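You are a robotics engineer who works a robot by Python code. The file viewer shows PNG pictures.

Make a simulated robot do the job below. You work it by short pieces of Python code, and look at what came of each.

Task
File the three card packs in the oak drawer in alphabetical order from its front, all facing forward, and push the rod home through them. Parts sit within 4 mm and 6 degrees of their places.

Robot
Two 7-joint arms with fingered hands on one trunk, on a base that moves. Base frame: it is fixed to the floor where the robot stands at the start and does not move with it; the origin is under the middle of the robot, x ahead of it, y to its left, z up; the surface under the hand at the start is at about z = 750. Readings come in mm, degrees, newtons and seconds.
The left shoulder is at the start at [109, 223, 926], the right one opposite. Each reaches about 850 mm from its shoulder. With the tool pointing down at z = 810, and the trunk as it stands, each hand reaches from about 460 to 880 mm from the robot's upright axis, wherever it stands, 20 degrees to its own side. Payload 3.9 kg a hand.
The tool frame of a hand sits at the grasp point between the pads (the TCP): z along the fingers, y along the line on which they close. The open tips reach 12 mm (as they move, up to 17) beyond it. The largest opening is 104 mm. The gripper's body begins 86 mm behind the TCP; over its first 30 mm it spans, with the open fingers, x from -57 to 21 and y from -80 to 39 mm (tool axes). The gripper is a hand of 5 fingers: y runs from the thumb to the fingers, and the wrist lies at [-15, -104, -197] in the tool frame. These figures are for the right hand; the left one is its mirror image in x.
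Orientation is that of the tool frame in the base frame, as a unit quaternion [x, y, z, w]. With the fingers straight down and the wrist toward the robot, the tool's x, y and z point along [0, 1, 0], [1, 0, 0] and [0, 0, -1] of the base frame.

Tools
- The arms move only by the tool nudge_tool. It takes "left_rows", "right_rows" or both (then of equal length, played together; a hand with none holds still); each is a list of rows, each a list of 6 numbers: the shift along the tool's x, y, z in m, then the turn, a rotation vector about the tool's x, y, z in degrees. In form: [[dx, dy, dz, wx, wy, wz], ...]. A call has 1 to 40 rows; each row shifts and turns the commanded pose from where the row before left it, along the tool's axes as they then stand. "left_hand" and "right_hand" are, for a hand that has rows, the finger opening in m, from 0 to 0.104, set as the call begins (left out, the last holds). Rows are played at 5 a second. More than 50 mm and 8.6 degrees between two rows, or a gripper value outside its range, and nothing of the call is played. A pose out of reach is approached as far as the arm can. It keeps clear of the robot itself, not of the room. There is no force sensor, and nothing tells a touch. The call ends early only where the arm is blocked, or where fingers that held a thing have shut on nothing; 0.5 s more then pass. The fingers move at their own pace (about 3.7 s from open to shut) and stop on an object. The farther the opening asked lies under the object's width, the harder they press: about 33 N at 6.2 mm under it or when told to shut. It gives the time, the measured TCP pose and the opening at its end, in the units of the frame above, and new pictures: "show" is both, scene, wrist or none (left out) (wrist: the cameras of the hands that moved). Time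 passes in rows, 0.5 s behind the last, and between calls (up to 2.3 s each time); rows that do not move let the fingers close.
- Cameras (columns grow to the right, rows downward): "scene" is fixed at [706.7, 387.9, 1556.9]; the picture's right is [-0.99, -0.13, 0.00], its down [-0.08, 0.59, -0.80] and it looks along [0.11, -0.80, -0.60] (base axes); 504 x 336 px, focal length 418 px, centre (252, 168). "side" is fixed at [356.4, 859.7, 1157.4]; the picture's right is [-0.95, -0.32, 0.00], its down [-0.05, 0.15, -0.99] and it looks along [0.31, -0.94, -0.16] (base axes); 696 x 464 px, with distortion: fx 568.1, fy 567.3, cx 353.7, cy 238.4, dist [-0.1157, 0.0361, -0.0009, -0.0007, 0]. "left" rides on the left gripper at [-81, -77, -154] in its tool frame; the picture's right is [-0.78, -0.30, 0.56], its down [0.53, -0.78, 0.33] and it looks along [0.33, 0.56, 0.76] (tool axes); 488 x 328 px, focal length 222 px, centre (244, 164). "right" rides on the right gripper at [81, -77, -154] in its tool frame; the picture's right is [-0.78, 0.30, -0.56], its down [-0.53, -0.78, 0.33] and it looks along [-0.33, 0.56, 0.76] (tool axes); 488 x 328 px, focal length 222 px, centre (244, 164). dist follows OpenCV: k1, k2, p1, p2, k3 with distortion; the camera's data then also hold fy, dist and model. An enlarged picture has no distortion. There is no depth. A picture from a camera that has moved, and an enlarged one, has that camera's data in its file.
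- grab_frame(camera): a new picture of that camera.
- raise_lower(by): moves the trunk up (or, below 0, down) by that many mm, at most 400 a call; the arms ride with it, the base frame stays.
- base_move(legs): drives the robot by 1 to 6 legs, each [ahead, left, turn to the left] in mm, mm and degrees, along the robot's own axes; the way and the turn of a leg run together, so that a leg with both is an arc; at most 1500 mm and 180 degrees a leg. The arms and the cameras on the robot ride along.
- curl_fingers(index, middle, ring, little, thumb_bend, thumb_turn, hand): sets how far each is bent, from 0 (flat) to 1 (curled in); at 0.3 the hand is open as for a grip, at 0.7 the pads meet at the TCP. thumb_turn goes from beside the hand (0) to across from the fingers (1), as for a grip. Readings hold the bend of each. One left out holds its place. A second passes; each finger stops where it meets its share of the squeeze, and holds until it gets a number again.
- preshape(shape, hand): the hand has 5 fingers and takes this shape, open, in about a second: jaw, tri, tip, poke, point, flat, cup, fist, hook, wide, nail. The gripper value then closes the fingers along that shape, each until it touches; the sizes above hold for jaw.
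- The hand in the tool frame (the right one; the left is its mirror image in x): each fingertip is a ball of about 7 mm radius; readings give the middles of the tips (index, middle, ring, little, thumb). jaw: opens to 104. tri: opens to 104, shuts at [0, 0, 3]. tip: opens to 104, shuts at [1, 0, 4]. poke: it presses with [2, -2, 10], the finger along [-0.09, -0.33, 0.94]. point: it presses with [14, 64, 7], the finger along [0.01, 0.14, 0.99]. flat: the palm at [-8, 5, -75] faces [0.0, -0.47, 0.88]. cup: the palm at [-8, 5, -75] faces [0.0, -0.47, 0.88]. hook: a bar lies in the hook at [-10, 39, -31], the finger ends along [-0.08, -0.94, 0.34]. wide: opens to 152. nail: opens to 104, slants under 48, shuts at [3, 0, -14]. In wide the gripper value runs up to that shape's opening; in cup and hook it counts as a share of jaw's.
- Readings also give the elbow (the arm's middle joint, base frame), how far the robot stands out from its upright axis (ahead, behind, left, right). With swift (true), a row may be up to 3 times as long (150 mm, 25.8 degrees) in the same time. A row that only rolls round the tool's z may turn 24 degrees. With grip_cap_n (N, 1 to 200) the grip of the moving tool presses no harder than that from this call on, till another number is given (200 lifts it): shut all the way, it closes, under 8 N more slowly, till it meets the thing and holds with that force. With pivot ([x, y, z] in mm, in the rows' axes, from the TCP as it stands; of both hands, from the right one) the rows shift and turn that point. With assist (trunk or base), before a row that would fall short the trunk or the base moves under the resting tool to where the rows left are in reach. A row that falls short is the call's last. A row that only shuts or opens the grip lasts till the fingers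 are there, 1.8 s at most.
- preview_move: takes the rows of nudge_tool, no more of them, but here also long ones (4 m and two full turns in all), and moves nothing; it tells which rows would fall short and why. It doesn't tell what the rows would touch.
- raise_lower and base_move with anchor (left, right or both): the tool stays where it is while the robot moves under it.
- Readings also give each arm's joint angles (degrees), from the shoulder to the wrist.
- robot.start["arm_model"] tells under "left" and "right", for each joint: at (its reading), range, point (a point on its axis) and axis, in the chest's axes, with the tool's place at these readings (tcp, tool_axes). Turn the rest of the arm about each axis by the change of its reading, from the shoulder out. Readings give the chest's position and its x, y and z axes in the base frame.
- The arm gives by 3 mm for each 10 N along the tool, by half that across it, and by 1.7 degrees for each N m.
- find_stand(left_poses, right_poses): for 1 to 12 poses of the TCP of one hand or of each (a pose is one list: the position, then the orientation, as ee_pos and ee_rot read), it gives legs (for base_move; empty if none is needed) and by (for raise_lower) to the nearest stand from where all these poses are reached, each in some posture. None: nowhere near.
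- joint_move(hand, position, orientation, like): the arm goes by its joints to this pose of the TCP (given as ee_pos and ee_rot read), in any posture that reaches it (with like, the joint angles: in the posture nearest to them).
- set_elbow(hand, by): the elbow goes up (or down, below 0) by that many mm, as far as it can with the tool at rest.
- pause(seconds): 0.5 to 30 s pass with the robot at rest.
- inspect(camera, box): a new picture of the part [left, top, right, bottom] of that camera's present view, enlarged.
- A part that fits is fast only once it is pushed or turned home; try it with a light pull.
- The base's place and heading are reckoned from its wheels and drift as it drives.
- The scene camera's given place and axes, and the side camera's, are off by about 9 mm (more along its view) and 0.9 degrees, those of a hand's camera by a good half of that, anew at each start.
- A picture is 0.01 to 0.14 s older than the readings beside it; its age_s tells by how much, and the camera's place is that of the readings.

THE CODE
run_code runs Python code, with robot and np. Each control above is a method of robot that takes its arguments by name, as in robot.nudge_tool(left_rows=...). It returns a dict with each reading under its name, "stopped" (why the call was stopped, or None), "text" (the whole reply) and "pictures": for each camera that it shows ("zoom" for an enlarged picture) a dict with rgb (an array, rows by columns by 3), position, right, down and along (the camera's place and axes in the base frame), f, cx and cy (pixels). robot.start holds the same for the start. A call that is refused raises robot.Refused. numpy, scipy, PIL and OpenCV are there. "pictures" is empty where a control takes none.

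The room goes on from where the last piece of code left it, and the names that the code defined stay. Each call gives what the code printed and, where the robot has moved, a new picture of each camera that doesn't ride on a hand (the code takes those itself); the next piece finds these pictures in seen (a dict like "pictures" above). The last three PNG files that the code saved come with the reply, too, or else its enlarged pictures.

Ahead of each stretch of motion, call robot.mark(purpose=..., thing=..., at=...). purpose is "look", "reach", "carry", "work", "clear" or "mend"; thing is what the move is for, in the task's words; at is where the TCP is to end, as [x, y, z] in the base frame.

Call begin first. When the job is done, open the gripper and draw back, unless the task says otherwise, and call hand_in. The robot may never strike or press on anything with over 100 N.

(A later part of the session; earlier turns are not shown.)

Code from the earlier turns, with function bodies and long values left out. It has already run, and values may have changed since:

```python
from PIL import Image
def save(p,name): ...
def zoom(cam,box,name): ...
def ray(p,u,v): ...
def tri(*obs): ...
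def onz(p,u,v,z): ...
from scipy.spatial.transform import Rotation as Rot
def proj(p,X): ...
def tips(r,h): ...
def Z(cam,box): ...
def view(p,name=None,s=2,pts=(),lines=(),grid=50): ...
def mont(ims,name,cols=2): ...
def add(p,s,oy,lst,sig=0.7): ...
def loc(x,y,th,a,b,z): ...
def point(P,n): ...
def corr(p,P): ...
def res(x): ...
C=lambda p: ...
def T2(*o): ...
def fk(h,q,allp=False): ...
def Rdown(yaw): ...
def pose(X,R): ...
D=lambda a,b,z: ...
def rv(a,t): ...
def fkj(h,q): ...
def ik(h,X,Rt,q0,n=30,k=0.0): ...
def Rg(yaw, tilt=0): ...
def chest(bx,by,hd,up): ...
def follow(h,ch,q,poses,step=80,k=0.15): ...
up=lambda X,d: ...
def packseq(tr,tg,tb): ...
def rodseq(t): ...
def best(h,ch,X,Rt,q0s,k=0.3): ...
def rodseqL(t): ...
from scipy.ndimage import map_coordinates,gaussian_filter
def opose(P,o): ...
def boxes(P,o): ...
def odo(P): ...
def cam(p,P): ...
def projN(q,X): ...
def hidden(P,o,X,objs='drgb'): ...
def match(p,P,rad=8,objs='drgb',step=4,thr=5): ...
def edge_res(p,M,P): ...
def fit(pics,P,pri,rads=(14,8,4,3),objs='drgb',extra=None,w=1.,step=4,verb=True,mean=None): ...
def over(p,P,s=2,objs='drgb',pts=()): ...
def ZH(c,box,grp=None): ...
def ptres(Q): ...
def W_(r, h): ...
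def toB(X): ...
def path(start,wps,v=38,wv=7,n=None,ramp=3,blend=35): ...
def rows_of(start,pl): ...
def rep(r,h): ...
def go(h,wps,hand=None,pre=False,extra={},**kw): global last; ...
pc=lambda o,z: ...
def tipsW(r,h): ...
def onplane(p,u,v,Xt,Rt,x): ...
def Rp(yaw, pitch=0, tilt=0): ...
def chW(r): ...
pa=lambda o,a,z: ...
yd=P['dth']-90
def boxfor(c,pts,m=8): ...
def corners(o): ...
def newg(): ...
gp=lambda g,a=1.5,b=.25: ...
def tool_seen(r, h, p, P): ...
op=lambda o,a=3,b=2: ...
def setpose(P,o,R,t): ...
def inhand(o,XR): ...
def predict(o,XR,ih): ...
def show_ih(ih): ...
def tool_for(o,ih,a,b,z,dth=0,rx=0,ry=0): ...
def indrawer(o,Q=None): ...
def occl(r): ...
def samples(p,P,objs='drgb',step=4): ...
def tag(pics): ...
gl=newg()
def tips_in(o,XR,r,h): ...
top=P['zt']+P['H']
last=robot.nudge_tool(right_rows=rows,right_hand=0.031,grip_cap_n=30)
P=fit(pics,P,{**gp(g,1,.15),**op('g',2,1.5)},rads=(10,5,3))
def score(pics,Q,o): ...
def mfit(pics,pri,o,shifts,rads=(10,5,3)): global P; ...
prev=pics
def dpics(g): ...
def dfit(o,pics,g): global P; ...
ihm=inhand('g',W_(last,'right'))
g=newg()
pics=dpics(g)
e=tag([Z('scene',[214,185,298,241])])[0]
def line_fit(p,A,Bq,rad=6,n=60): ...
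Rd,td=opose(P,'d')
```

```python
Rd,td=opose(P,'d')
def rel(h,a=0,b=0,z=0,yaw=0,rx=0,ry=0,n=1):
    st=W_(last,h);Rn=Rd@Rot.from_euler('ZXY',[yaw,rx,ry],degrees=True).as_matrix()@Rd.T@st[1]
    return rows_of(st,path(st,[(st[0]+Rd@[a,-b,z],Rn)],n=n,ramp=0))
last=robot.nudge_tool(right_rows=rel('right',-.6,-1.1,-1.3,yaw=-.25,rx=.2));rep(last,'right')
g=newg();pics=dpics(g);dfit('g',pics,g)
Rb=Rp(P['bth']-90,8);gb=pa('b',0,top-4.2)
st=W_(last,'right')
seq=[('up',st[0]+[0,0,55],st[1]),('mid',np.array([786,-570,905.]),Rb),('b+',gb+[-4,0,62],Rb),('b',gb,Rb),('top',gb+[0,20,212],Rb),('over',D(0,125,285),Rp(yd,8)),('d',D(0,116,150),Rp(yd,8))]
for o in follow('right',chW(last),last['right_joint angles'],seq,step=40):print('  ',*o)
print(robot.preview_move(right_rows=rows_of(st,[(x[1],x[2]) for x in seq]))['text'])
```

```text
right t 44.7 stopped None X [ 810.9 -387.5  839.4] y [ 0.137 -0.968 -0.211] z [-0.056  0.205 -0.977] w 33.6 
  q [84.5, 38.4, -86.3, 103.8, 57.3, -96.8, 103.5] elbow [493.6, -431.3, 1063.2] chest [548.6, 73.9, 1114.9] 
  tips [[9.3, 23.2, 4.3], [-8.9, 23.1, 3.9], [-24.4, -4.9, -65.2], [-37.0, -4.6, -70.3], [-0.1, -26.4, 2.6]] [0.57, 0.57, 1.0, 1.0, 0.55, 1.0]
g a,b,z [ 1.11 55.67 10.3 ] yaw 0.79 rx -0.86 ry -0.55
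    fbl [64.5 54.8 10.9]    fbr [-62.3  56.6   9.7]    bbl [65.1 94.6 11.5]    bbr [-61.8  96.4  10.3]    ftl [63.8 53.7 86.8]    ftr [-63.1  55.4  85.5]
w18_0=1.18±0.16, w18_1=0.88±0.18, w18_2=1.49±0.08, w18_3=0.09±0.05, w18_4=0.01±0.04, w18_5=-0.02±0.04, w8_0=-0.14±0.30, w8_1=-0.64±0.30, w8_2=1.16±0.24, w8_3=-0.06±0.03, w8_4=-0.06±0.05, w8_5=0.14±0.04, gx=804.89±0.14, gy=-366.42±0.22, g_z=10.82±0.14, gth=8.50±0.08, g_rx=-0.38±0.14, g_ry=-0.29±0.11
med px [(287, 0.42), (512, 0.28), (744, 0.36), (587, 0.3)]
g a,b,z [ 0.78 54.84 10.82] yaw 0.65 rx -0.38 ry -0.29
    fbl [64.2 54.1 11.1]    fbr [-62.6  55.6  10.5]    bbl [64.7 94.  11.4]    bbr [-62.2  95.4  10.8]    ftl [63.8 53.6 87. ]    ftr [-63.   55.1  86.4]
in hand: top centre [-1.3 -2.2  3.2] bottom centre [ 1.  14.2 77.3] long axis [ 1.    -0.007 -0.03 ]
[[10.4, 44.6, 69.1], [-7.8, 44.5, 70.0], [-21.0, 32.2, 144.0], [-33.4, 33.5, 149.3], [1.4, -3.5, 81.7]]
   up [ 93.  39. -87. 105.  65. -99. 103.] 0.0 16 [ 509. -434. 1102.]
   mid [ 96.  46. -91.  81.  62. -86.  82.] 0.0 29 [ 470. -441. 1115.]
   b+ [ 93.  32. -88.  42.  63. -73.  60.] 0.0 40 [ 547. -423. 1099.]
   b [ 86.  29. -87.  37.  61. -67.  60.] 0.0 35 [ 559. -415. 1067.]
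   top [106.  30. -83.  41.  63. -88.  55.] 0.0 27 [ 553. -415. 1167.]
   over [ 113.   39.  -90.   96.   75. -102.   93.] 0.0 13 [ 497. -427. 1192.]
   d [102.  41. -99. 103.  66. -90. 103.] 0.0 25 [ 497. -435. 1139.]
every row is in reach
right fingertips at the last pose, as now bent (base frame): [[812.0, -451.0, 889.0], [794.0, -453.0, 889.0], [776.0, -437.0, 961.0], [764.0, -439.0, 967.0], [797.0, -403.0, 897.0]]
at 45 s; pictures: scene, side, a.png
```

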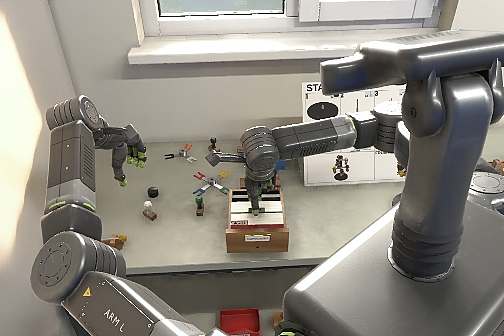

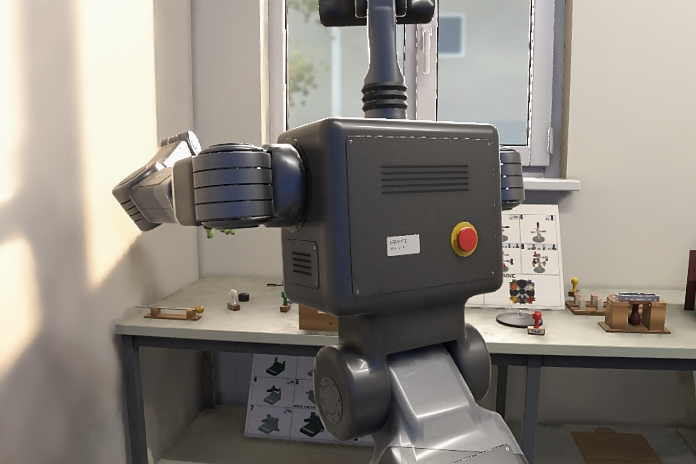

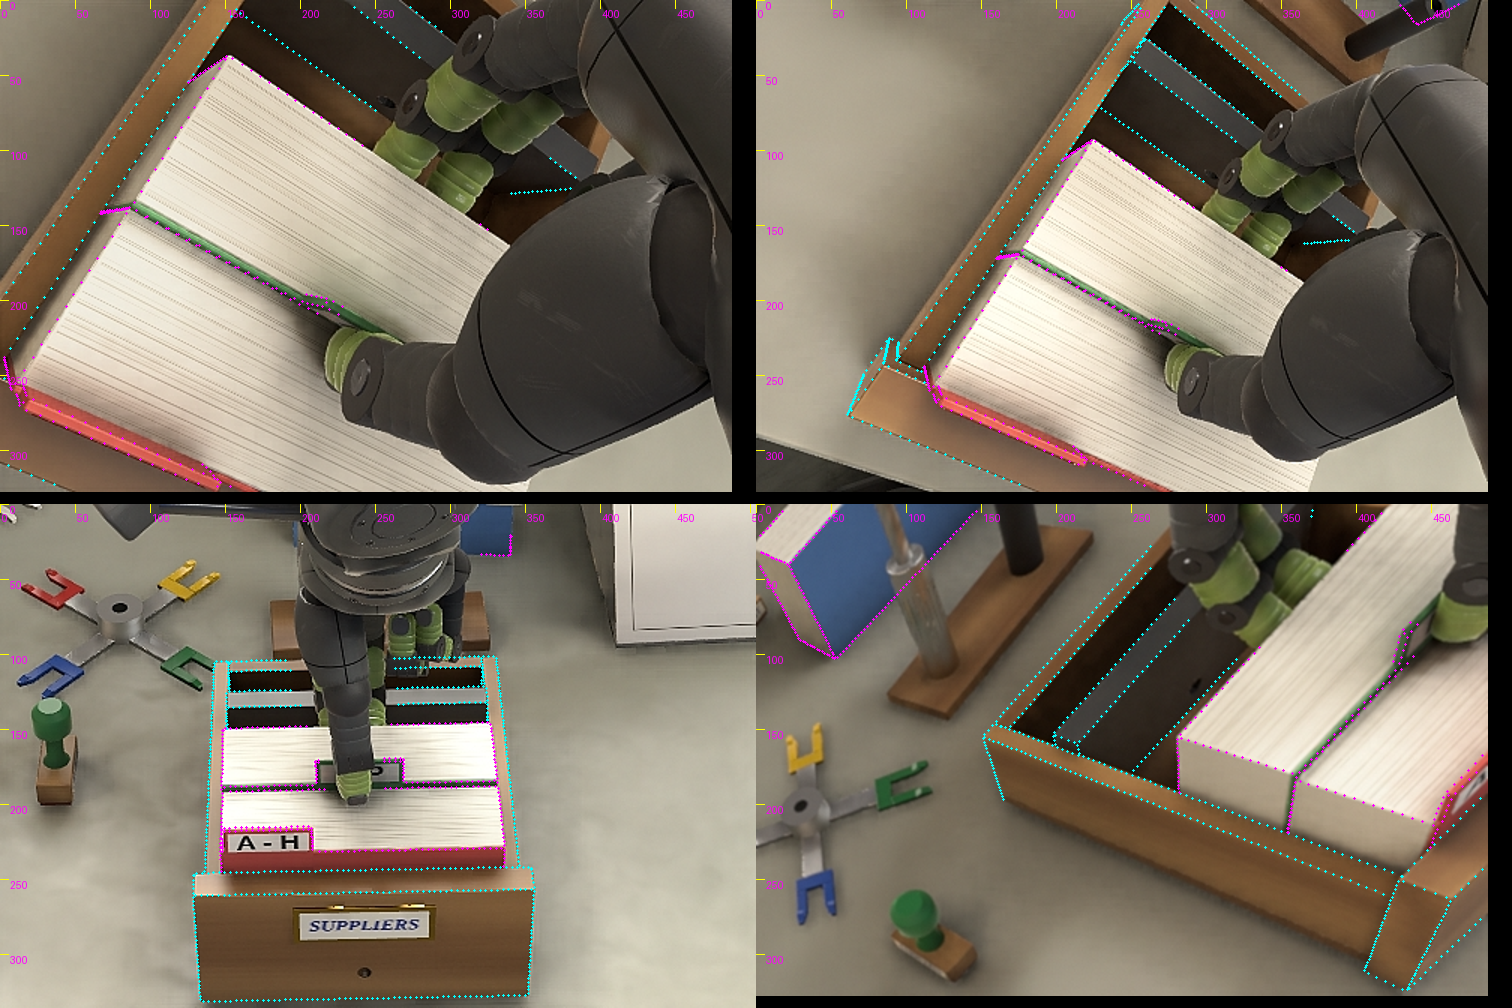

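```python
last=robot.pause(seconds=0.5);rep(last,'right')
g=newg();pics=dpics(g);dfit('g',pics,g)
st=W_(last,'right')
robot.mark(purpose='clear',thing='I-P card pack',at=toB(st[0]))
last=robot.nudge_tool(right_rows=[[0]*6]*2,right_hand=0.062);rep(last,'right')
P['g_z']=8;P['g_rx']=P['g_ry']=0
g=newg();pics=dpics(g)
P=fit(pics,P,{**gp(g),**gp(gl),'gx':3,'gy':3,'gth':2},rads=(8,5,3,2),step=3);indrawer('g')
mont([over(p,P,1.5) for p in pics],'a.png',2)
```

```text
right t 45.2 stopped None X [ 810.7 -387.5  839.3] y [ 0.134 -0.967 -0.215] z [-0.062  0.209 -0.976] w 33.6 
  q [84.5, 38.3, -86.2, 103.6, 57.5, -97.0, 103.3] elbow [493.6, -431.3, 1063.2] chest [548.7, 74.2, 1114.9] 
  tips [[9.3, 23.2, 4.3], [-9.1, 24.4, 3.0], [-24.4, -4.9, -65.2], [-37.0, -4.6, -70.3], [-0.1, -26.4, 2.6]] [0.57, 0.57, 1.0, 1.0, 0.55, 1.0]
g a,b,z [ 1.05 55.5  10.3 ] yaw 0.68 rx -0.87 ry -0.55
    fbl [64.5 54.7 10.9]    fbr [-62.4  56.3   9.7]    bbl [65.  94.6 11.5]    bbr [-61.9  96.1  10.3]    ftl [63.7 53.6 86.8]    ftr [-63.1  55.1  85.5]
w19_0=2.80±0.16, w19_1=0.37±0.18, w19_2=1.14±0.07, w19_3=0.24±0.05, w19_4=0.18±0.04, w19_5=0.10±0.04, w8_0=-0.05±0.30, w8_1=-0.61±0.30, w8_2=0.98±0.24, w8_3=-0.06±0.03, w8_4=-0.09±0.05, w8_5=0.15±0.05, gx=804.70±0.14, gy=-366.17±0.21, g_z=10.85±0.14, gth=8.38±0.08, g_rx=-0.27±0.14, g_ry=-0.25±0.11
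med px [(278, 0.41), (511, 0.3), (744, 0.37), (589, 0.33)]
g a,b,z [ 0.63 54.57 10.85] yaw 0.54 rx -0.27 ry -0.25
    fbl [64.1 54.  11.1]    fbr [-62.8  55.2  10.6]    bbl [64.4 93.8 11.3]    bbr [-62.4  95.   10.8]    ftl [63.7 53.6 87. ]    ftr [-63.1  54.8  86.4]
in hand: top centre [-0.3 -3.6  4.8] bottom centre [ 2.5 12.7 79. ] long axis [ 0.999 -0.009 -0.035]
[[9.3, 46.2, 70.4], [-9.0, 47.7, 72.1], [-21.6, 33.7, 145.5], [-34.1, 35.1, 150.9], [0.4, -1.8, 83.1]]
right t 47.2 stopped None X [ 809.3 -386.2  837.5] y [ 0.136 -0.968 -0.212] z [-0.066  0.204 -0.977] w 62.6 
  q [84.4, 38.2, -86.5, 103.7, 57.3, -97.0, 103.5] elbow [495.8, -429.8, 1064.5] chest [548.6, 74.2, 1114.8] 
  tips [[8.5, 38.1, 4.0], [-8.4, 37.5, 3.9], [-25.0, -7.8, -55.9], [-36.2, -9.6, -62.0], [-0.2, -38.9, 2.9]] [0.46, 0.46, 0.95, 0.97, 0.46, 0.99]
w20_0=1.37±0.18, w20_1=-0.06±0.20, w20_2=-1.05±0.09, w20_3=0.22±0.05, w20_4=0.37±0.05, w20_5=-0.24±0.04, w8_0=0.24±0.30, w8_1=-0.61±0.29, w8_2=1.00±0.24, w8_3=-0.06±0.03, w8_4=-0.13±0.05, w8_5=0.17±0.04, gx=804.40±0.04, gy=-365.84±0.05, gth=8.30±0.06
med px [(291, 0.53), (516, 0.47), (729, 0.35), (620, 0.33)]
g a,b,z [ 0.38 54.2   8.  ] yaw 0.46 rx 0.00 ry 0.00
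    fbl [63.8 53.7  8. ]    fbr [-63.1  54.7   8. ]    bbl [64.1 93.5  8. ]    bbr [-62.7  94.6   8. ]    ftl [63.8 53.7 83.9]    ftr [-63.1  54.7  83.9]
at 47 s; pictures: scene, side, a.png
```

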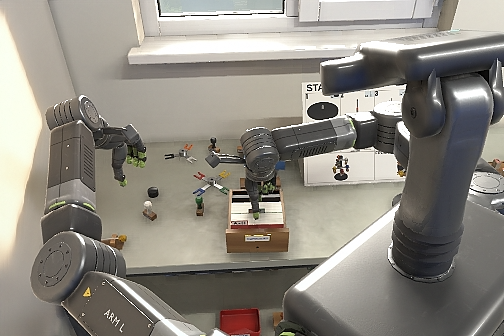

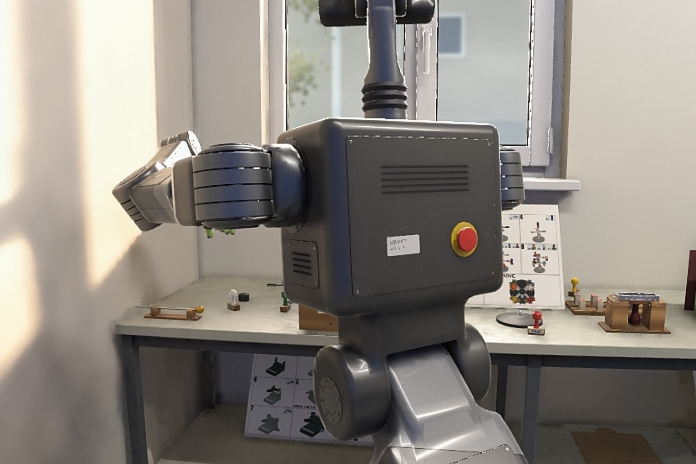

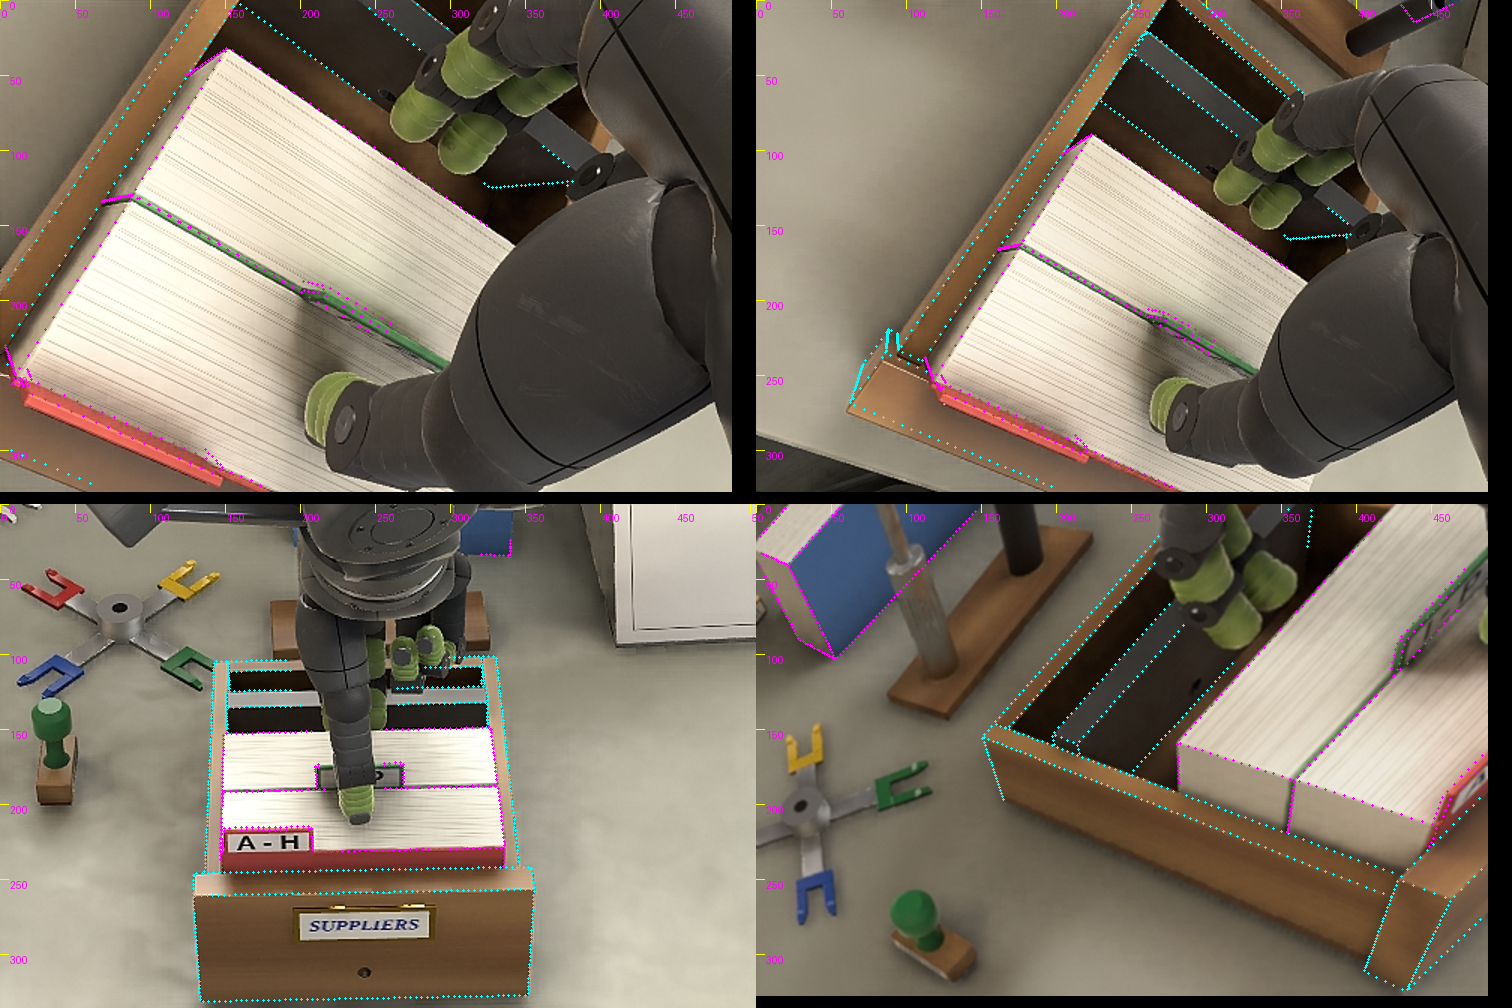

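```python
robot.mark(purpose='reach',thing='Q-Z card pack',at=toB(gb))
st=W_(last,'right');offR=np.array([-1.9,-1.2,-.3])
go('right',[(st[0]+[0,0,60],st[1]),(np.array([786,-570,905.]),Rb),(gb+[-4,0,66]-offR,Rb),(gb+[0,0,5]-offR,Rb)],hand=0.066,v=34,blend=30)
g=newg()
a=ZH('right',[0,0,488,328],g)
def bpics(g):return tag([ZH('right',[135,130,325,280],g),ZH('left',[310,0,410,67],gl),Z('scene',[218,122,314,186])])
pics=bpics(g)
mont([over(p,P,1.5,pts=tipsW(last,'right')) for p in [a]+pics],'a.png',2)
```

```text
right t 51.5 stopped None X [ 816.6 -673.2  824.2] y [ 0.039 -0.989 -0.144] z [ 0.     0.144 -0.99 ] w 65.5 
  q [85.3, 29.1, -81.3, 37.6, 57.0, -69.2, 59.9] elbow [546.8, -413.8, 1064.1] chest [548.8, 73.5, 1114.8] 
  tips [[7.7, 39.9, 4.2], [-9.4, 40.2, 3.7], [-25.0, -7.8, -55.9], [-36.0, -8.1, -62.0], [0.3, -41.0, 3.4]] [0.45, 0.45, 0.95, 0.96, 0.45, 0.99]
at 51 s; pictures: scene, side, a.png
```

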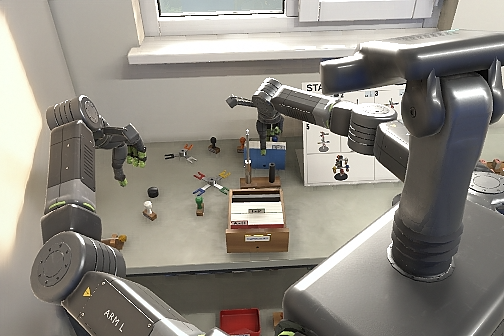

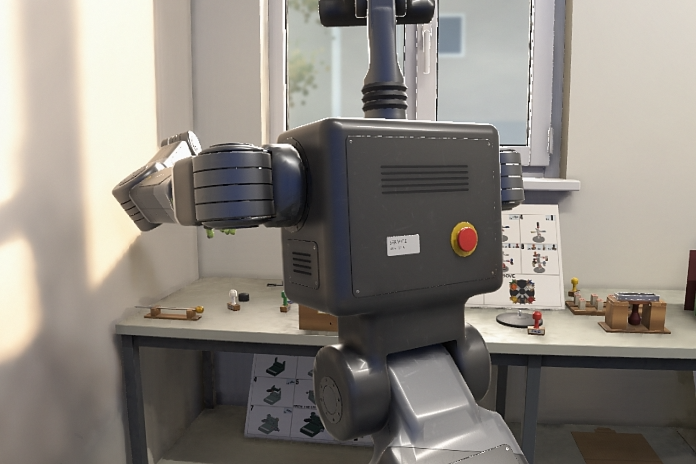

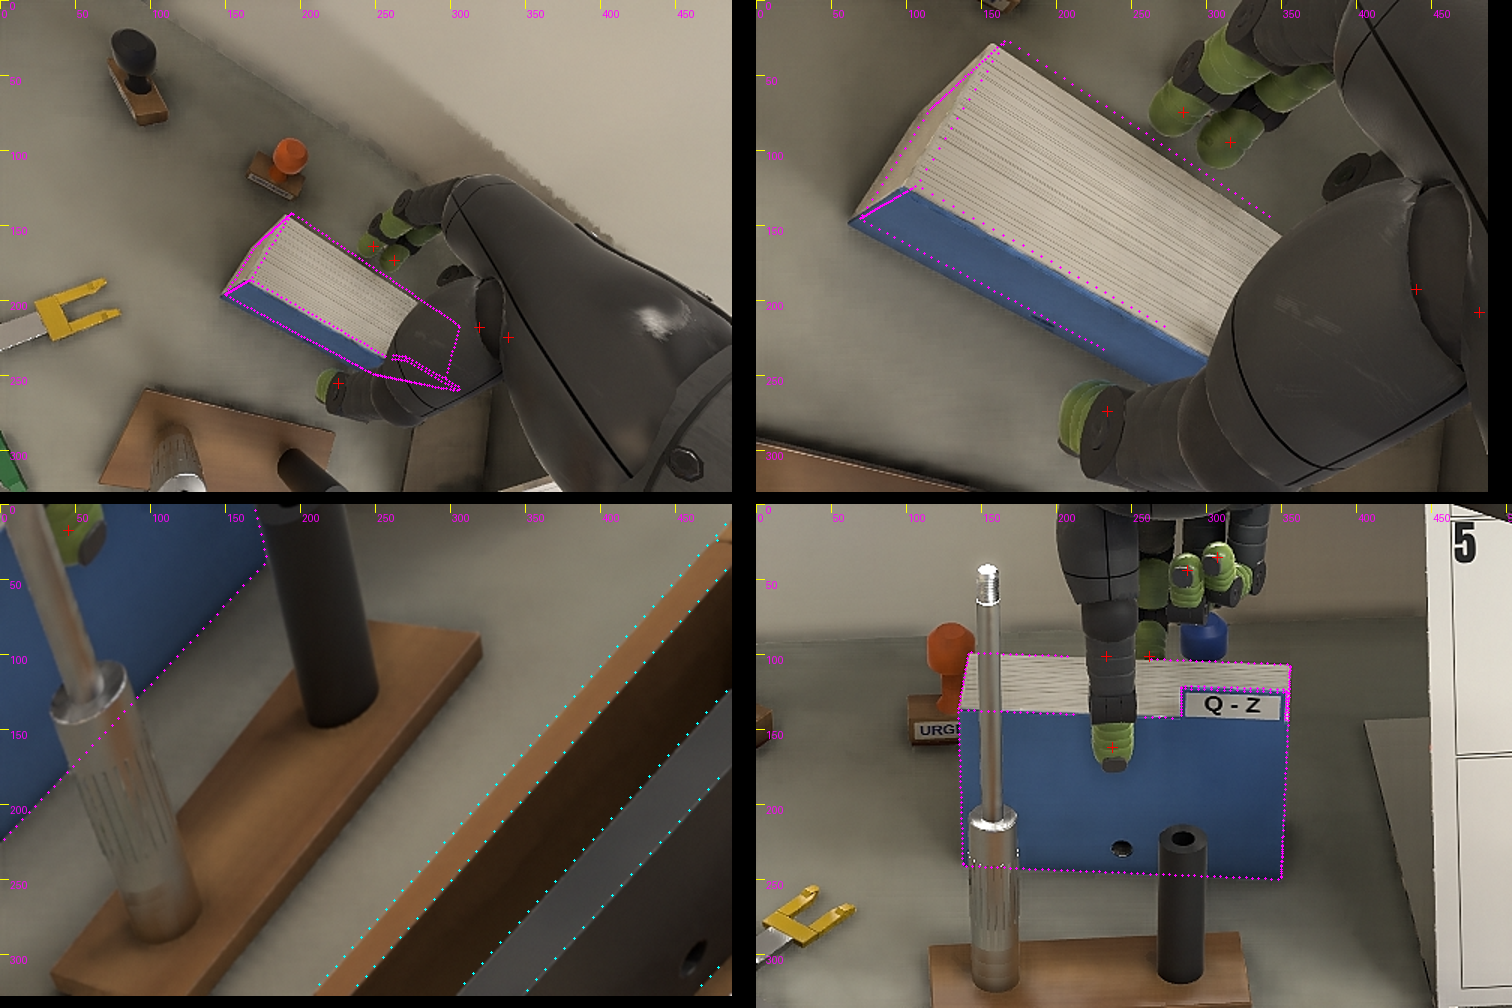

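```python
for i,v in enumerate([1.7,.3,.9,.1,.12,.03]):P['right'+str(i)]+=v
P=fit(pics[:1],P,gp(g),rads=(10,5,3));XR=tool_seen(last,'right',pics[0],P);print(XR[0]-W_(last,'right')[0])
print('seen',tips_in('b',XR,last,'right'));print('read',tips_in('b',W_(last,'right'),last,'right'))
over(pics[0],P,2,pts=XR[0]+np.array(last['right_fingertips'])@XR[1].T).save('a.png')
```

```text
w21_0=1.66±0.30, w21_1=-0.81±0.27, w21_2=2.81±0.39, w21_3=0.02±0.08, w21_4=-0.33±0.09, w21_5=-0.22±0.08
med px [(113, 0.27)]
[-0.95886874 -2.28183718 -1.76866954]
seen [[9.3, 59.1, 63.4], [-7.8, 59.6, 63.7], [-24.1, 21.0, 129.6], [-35.2, 21.6, 135.5], [1.5, -20.7, 76.1]]
read [[10.2, 57.0, 65.3], [-6.9, 57.3, 65.6], [-22.9, 18.4, 131.4], [-34.0, 18.9, 137.4], [2.7, -23.0, 77.7]]
at 51 s; pictures: a.png
```

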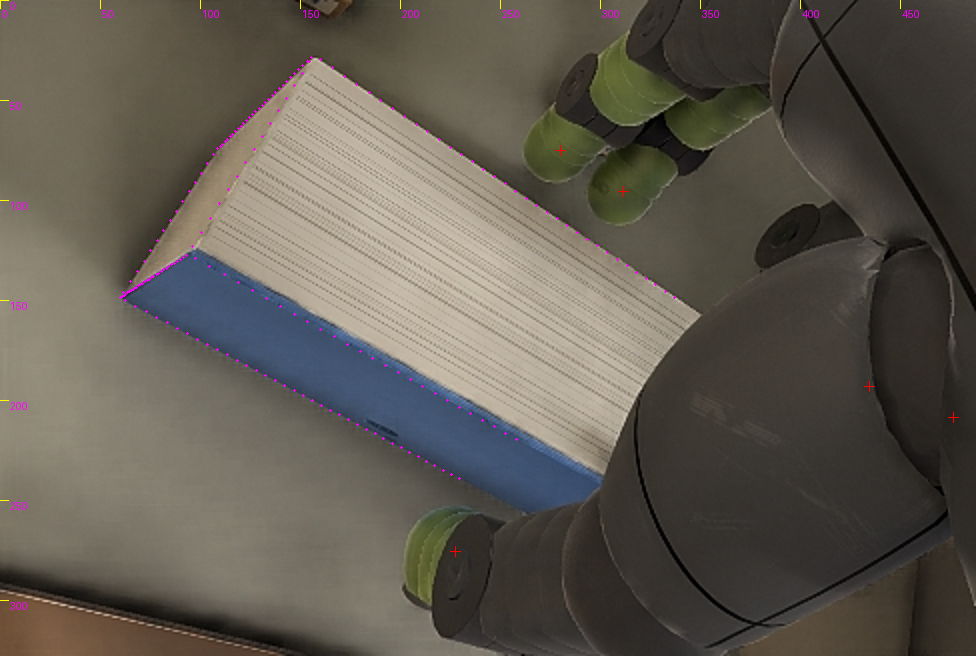

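```python
Rb_,_=opose(P,'b');d=Rb_@[-1.7,-2.8,-3.8]
st=W_(last,'right');rows=rows_of(st,path(st,[(st[0]+d,st[1])],n=2,ramp=0))+[[0]*6]*6
last=robot.nudge_tool(right_rows=rows,right_hand=0.031,grip_cap_n=25);rep(last,'right')
g0=g;g=newg();pics=bpics(g)
for i in range(6):P[g+str(i)]=P[g0+str(i)]*.6
mfit(pics,{**gp(g,1,.15),**op('b',2,1.5)},'b',[(0,0,0),(0,3,0),(0,-3,0)]);XR=tool_seen(last,'right',pics[0],P);print(tips_in('b',XR,last,'right'));ih=inhand('b',XR);show_ih(ih)
mont([over(p,P,1.5,pts=tipsW(last,'right')) for p in pics],'a.png',2)
```

```text
right t 53.5 stopped None X [ 814.9 -677.   821.2] y [ 0.041 -0.989 -0.142] z [-0.002  0.142 -0.99 ] w 33.7 
  q [85.0, 28.8, -81.1, 36.4, 57.0, -68.5, 59.2] elbow [548.5, -411.3, 1060.7] chest [548.8, 73.4, 1114.8] 
  tips [[9.3, 24.4, 3.8], [-9.5, 22.8, 4.1], [-25.1, -6.3, -65.1], [-37.0, -6.4, -70.0], [0.0, -27.8, 3.7]] [0.57, 0.57, 1.0, 1.0, 0.55, 1.0]
scores [0.8, 0.68, 0.78]
{'w22_0': -0.7, 'w22_1': 0.64, 'w22_2': 2.61, 'w22_3': 0.06, 'w22_4': -0.17, 'w22_5': -0.04, 'bx': 813.39, 'by': -654.97, 'b_z': 0.3, 'bth': 1.88, 'b_rx': -0.54, 'b_ry': 0.21}
[[10.0, 46.5, 61.4], [-8.9, 45.0, 61.1], [-25.4, 27.0, 133.8], [-37.3, 27.7, 138.5], [0.1, -5.0, 69.3]]
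in hand: top centre [-0.2 -4.1 -6.7] bottom centre [-1.   7.4 68.4] long axis [1.    0.011 0.009]
at 54 s; pictures: scene, side, a.png
```

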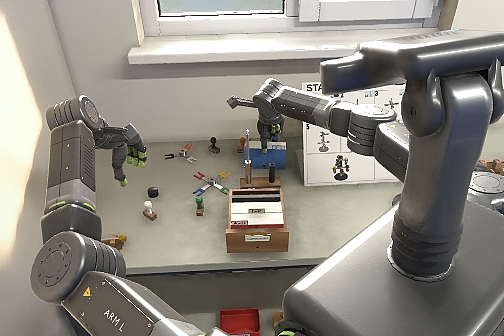

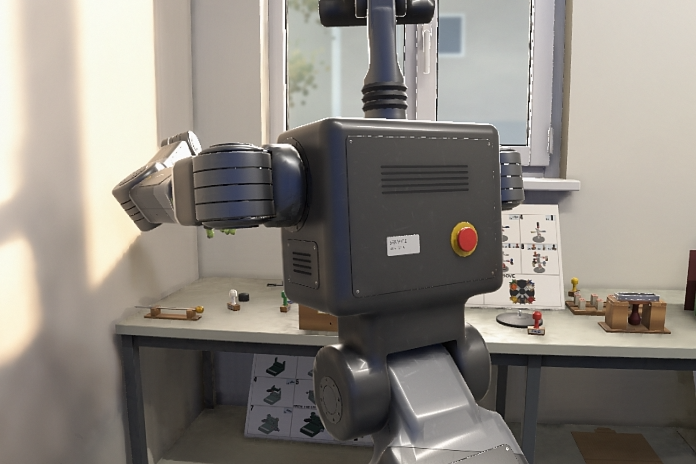

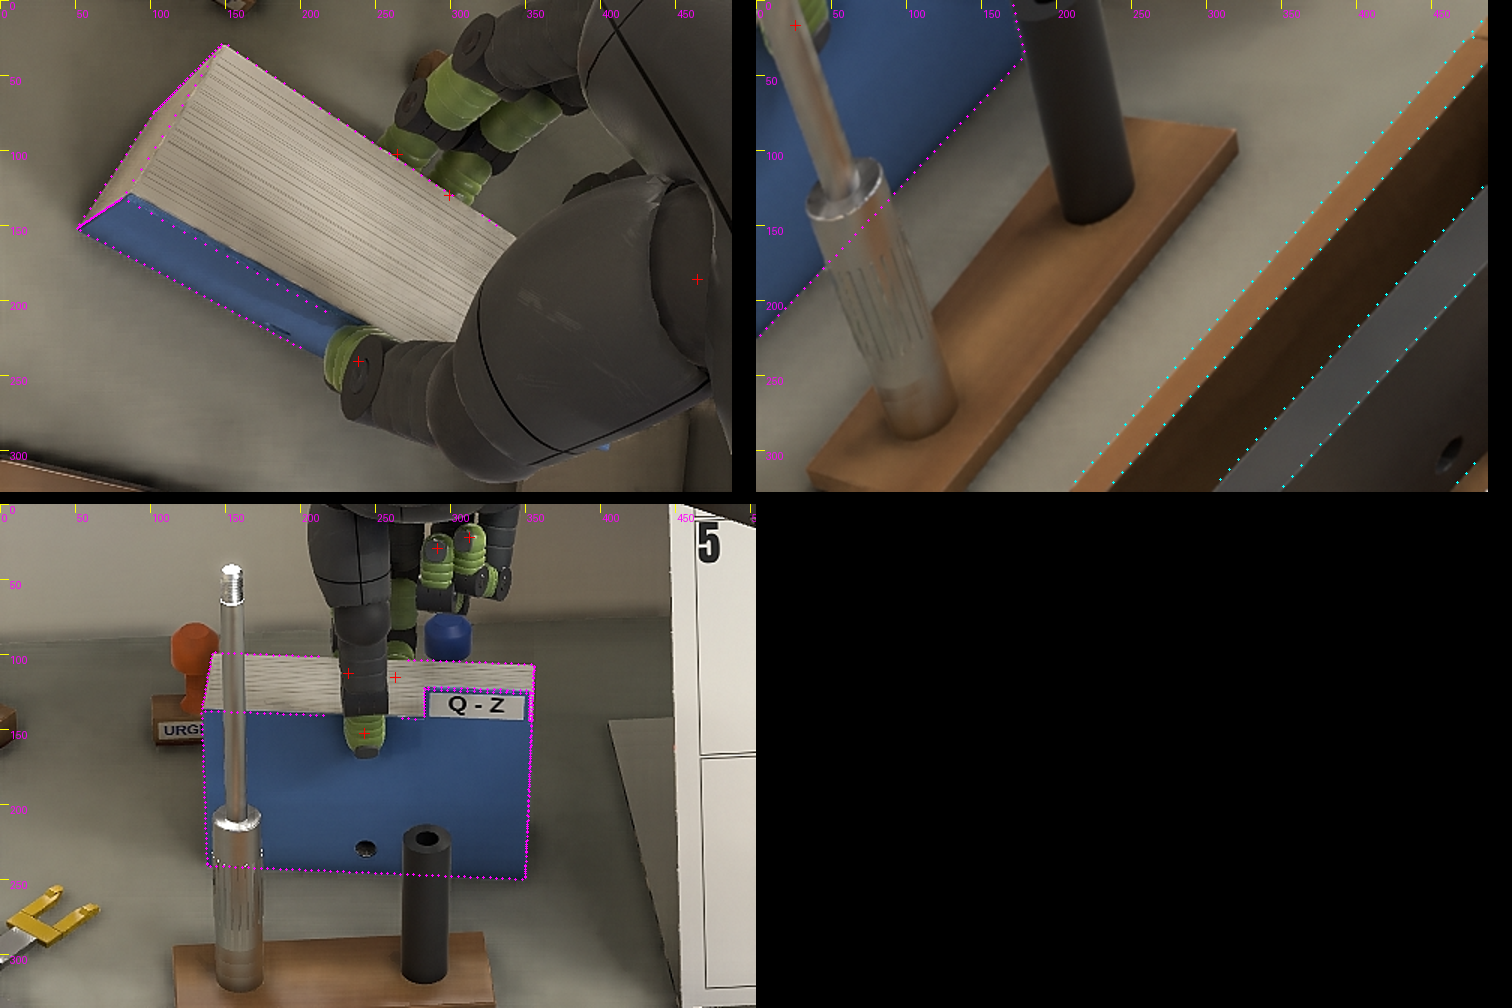

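```python
ihm=inhand('b',W_(last,'right'));prev=pics
robot.mark(purpose='carry',thing='Q-Z card pack',at=toB(tool_for('b',ihm,0,95.5,8)[0]))
st=W_(last,'right')
go('right',[(st[0]+[0,0,30],st[1]),tool_for('b',ihm,-22,332,217,dth=-4),tool_for('b',ihm,0,190,217),tool_for('b',ihm,0,103,125),tool_for('b',ihm,0,102,72)],v=32,blend=30,ramp=4)
predict('b',W_(last,'right'),ihm)
def dpics(g):return tag([ZH('right',[135,130,325,280],g),ZH('right',[50,110,330,320],g),Z('scene',[185,150,335,254]),ZH('left',[340,0,488,140],gl)])
g=newg();pics=dpics(g);dfit('b',pics,g)
```

```text
right t 58.7 stopped None X [ 813.8 -435.   893.5] y [ 0.142 -0.978 -0.155] z [-0.016  0.155 -0.988] w 34.1 
  q [90.5, 41.5, -84.5, 101.1, 58.8, -96.6, 97.2] elbow [482.2, -434.8, 1092.8] chest [549.0, 75.7, 1115.6] 
  tips [[9.2, 22.9, 4.8], [-9.5, 22.8, 4.1], [-24.5, -5.6, -66.3], [-36.7, -5.2, -69.8], [0.0, -27.8, 3.7]] [0.57, 0.57, 1.0, 1.0, 0.55, 1.0]
b a,b,z [ 2.28 99.44 73.34] yaw -0.22 rx 2.03 ry -2.03
    fbl [65.7 99.8 75.6]    fbr [-61.1  99.1  71.1]    bbl [ 65.5 139.6  74.2]    bbr [-61.3 138.9  69.7]    ftl [ 63.  102.4 151.4]    ftr [-63.8 101.8 146.9]
w23_0=-1.59±0.19, w23_1=1.68±0.23, w23_2=0.71±0.15, w23_3=0.09±0.06, w23_4=0.12±0.05, w23_5=0.12±0.03, w8_0=0.71±0.36, w8_1=-0.35±0.40, w8_2=1.27±0.26, w8_3=0.00±0.05, w8_4=-0.16±0.06, w8_5=0.13±0.05, bx=812.62±0.05, by=-409.85±0.07, b_z=73.59±0.10, bth=7.67±0.06, b_rx=2.32±0.08, b_ry=-2.21±0.05
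med px [(335, 0.27), (607, 0.31), (766, 0.36), (515, 0.42)]
b a,b,z [ 2.52 98.92 73.59] yaw -0.17 rx 2.32 ry -2.21
    fbl [65.9 99.2 76. ]    fbr [-60.9  98.6  71.1]    bbl [ 65.8 139.   74.4]    bbr [-61.  138.4  69.5]    ftl [ 63.  102.3 151.8]    ftr [-63.8 101.7 146.9]
in hand: top centre [-0.7 -1.6 -5.6] bottom centre [ 1.8  7.  69.8] long axis [ 0.999  0.004 -0.033]
[[9.6, 43.1, 62.6], [-9.0, 43.2, 63.9], [-21.8, 23.0, 137.5], [-33.9, 23.9, 141.3], [0.3, -7.1, 69.7]]
at 59 s; pictures: scene, side, a.png
```

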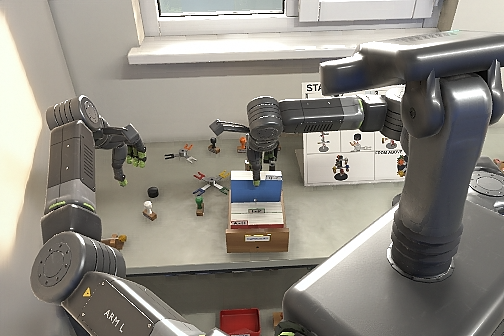

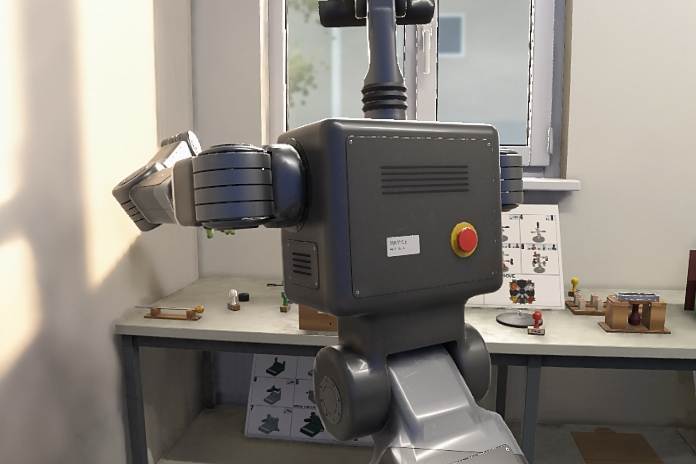

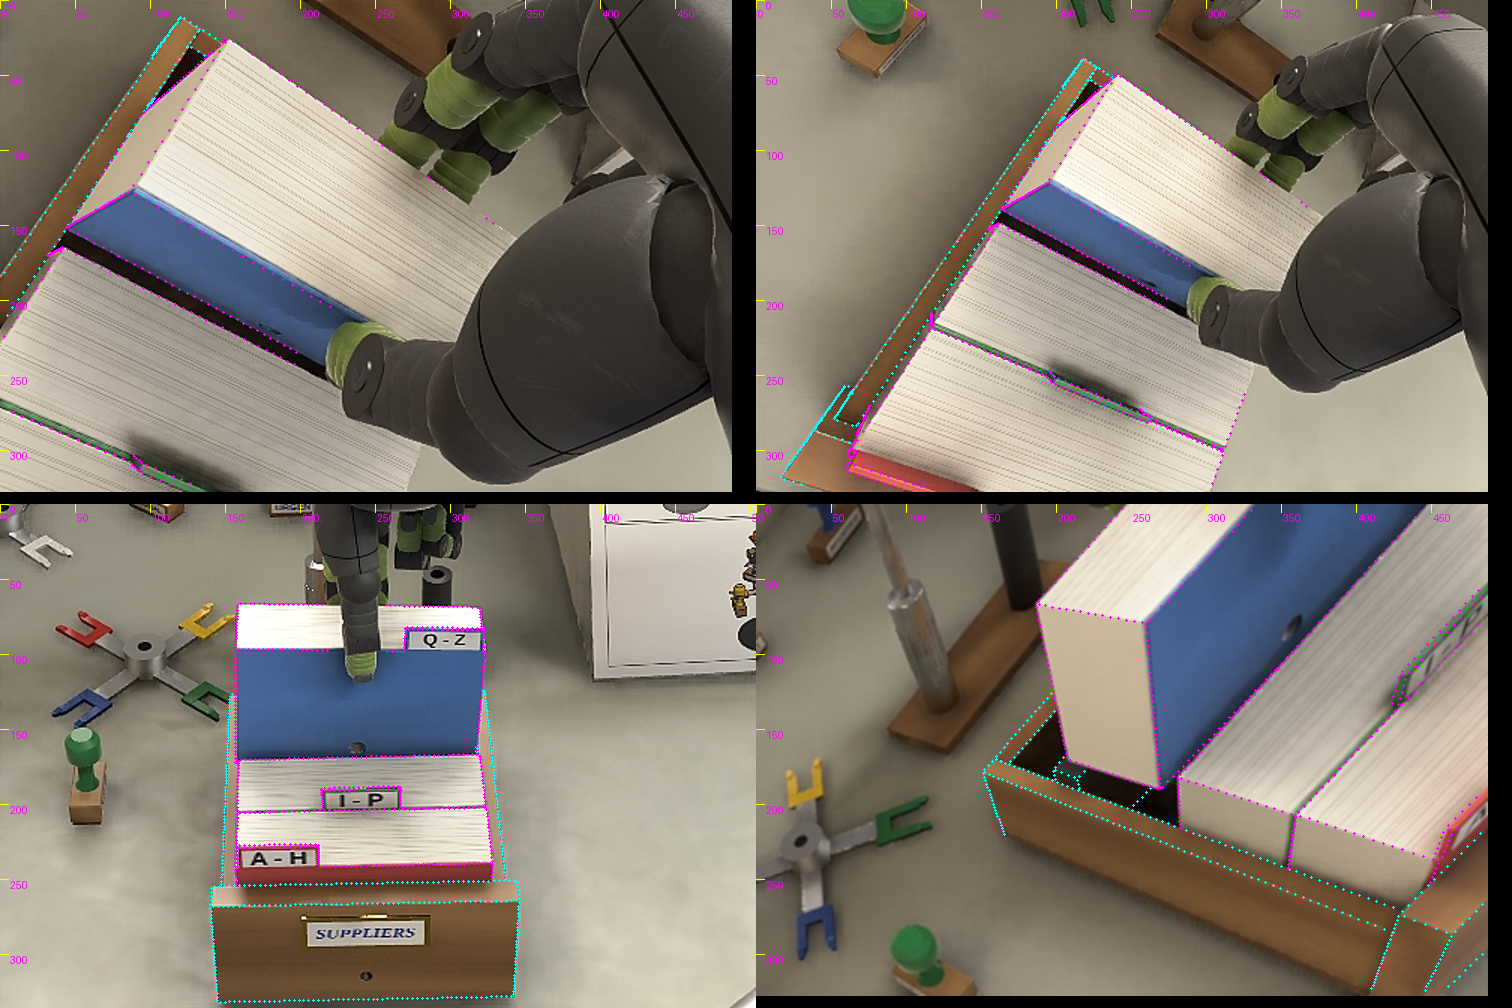

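```python
P['b_rx']=2.15;P['b_ry']=-2.1
ihm=inhand('b',W_(last,'right'))
go('right',[tool_for('b',ihm,0,95.0,66,dth=.15)],n=4,ramp=1)
predict('b',W_(last,'right'),ihm)
g=newg();pics=dpics(g);dfit('b',pics,g)
```

```text
right t 60.0 stopped None X [ 814.2 -427.1  884.9] y [ 0.146 -0.982 -0.12 ] z [-0.045  0.114 -0.992] w 34.1 
  q [90.2, 39.9, -86.0, 101.9, 56.6, -98.3, 98.3] elbow [487.6, -432.3, 1092.6] chest [549.1, 75.7, 1115.6] 
  tips [[8.4, 23.3, 4.0], [-8.8, 23.2, 2.9], [-24.5, -5.6, -66.3], [-36.7, -5.2, -69.8], [0.6, -27.6, 3.4]] [0.58, 0.58, 1.0, 1.0, 0.55, 1.0]
b a,b,z [-0.42 96.81 64.92] yaw -1.28 rx -0.88 ry 1.11
    fbl [63.  98.2 63.7]    fbr [-63.8  95.4  66.1]    bbl [ 62.1 138.1  64.3]    bbr [-64.7 135.2  66.8]    ftl [ 64.5  97.1 139.5]    ftr [-62.3  94.2 142. ]
w24_0=-0.16±0.17, w24_1=0.62±0.18, w24_2=0.78±0.10, w24_3=0.18±0.04, w24_4=0.06±0.04, w24_5=0.17±0.03, w8_0=0.94±0.36, w8_1=0.05±0.40, w8_2=1.06±0.25, w8_3=0.02±0.05, w8_4=-0.19±0.05, w8_5=0.07±0.05, bx=809.57±0.05, by=-407.97±0.09, b_z=64.91±0.11, bth=6.81±0.06, b_rx=-0.65±0.08, b_ry=0.90±0.05
med px [(357, 0.34), (622, 0.34), (761, 0.35), (506, 0.4)]
b a,b,z [-0.24 96.65 64.91] yaw -1.04 rx -0.65 ry 0.90
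    fbl [63.2 97.8 63.9]    fbr [-63.7  95.5  65.9]    bbl [ 62.5 137.7  64.4]    bbr [-64.4 135.3  66.4]    ftl [ 64.4  97.  139.8]    ftr [-62.5  94.7 141.7]
in hand: top centre [-1.  -1.5 -5.9] bottom centre [-0.2  8.1 69.5] long axis [ 0.999  0.03  -0.014]
[[10.0, 43.1, 62.9], [-7.2, 43.6, 64.2], [-22.8, 24.3, 136.7], [-34.9, 25.6, 140.2], [0.7, -7.1, 70.1]]
at 60 s; pictures: scene, side, a.png
```

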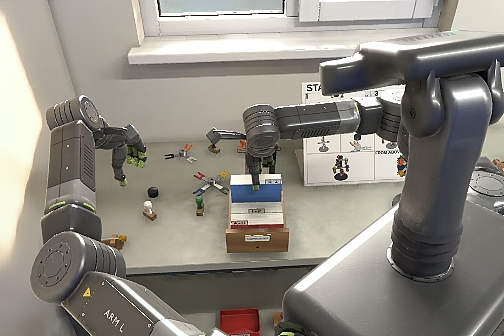

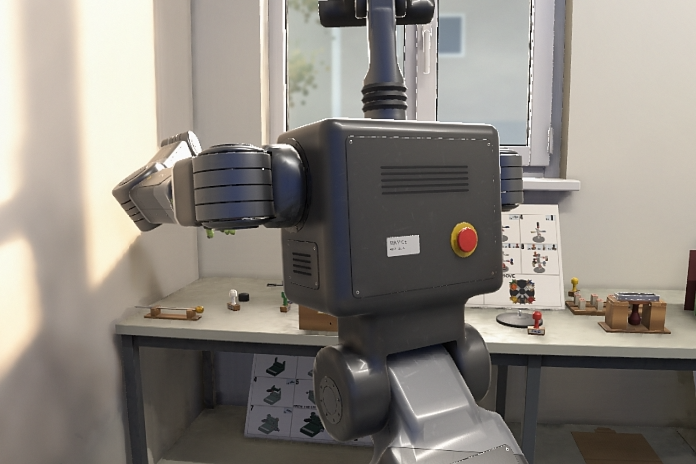

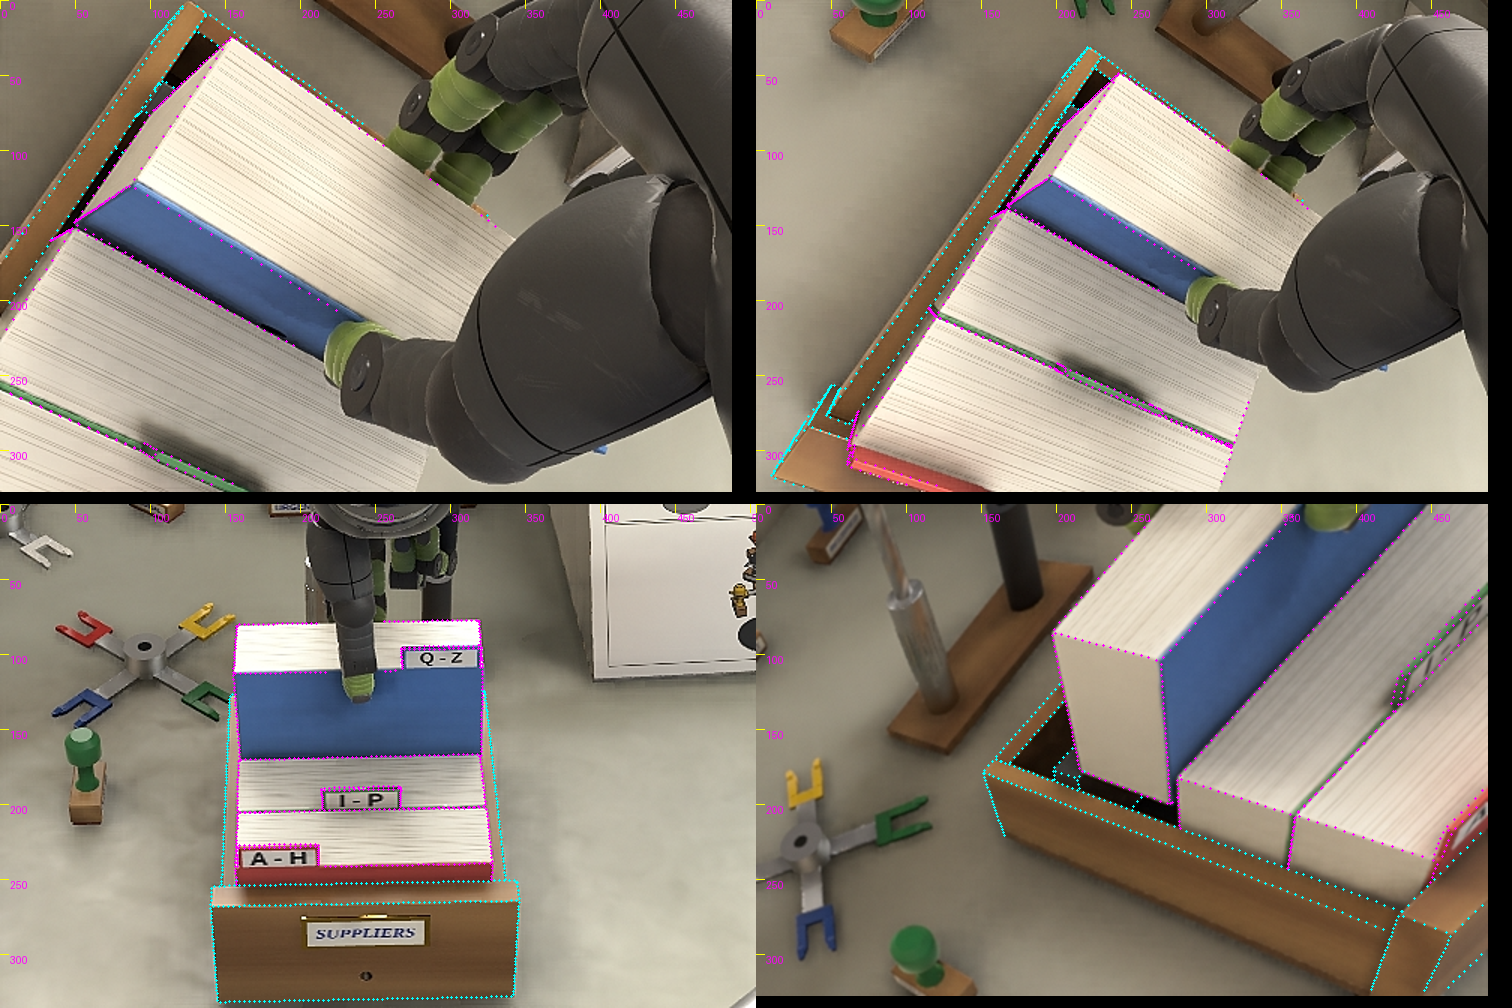

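```python
prev=pics
pics=dpics(g);dfit('b',pics,g)
Image.fromarray(np.dstack([prev[0]['rgb'][...,1],pics[0]['rgb'][...,1],pics[0]['rgb'][...,1]])).resize((976,656)).save('b.png')
e=tag([ZH('left',[378,25,460,80],gl)])[0];over(e,P,2.4).save('a.png')
```

```text
b a,b,z [-0.45 96.8  64.93] yaw -1.33 rx -0.90 ry 1.16
    fbl [63.  98.3 63.6]    fbr [-63.9  95.3  66.2]    bbl [ 62.  138.1  64.3]    bbr [-64.8 135.1  66.8]    ftl [ 64.5  97.1 139.5]    ftr [-62.3  94.1 142. ]
w24_0=-0.20±0.17, w24_1=0.59±0.18, w24_2=0.79±0.10, w24_3=0.17±0.04, w24_4=0.07±0.04, w24_5=0.16±0.03, w8_0=0.92±0.36, w8_1=0.01±0.40, w8_2=1.04±0.25, w8_3=0.02±0.05, w8_4=-0.19±0.05, w8_5=0.08±0.05, bx=809.58±0.05, by=-407.98±0.09, b_z=64.90±0.11, bth=6.81±0.06, b_rx=-0.65±0.08, b_ry=0.89±0.05
med px [(357, 0.34), (622, 0.34), (760, 0.35), (508, 0.41)]
b a,b,z [-0.23 96.65 64.9 ] yaw -1.04 rx -0.65 ry 0.89
    fbl [63.2 97.8 63.9]    fbr [-63.7  95.5  65.9]    bbl [ 62.5 137.7  64.4]    bbr [-64.4 135.3  66.3]    ftl [ 64.4  97.  139.8]    ftr [-62.5  94.7 141.7]
in hand: top centre [-1.  -1.5 -5.9] bottom centre [-0.2  8.1 69.5] long axis [ 0.999  0.03  -0.014]
[[10.0, 43.1, 62.9], [-7.2, 43.6, 64.2], [-22.8, 24.3, 136.7], [-34.9, 25.6, 140.2], [0.7, -7.1, 70.1]]
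at 60 s; pictures: b.png, a.png
```

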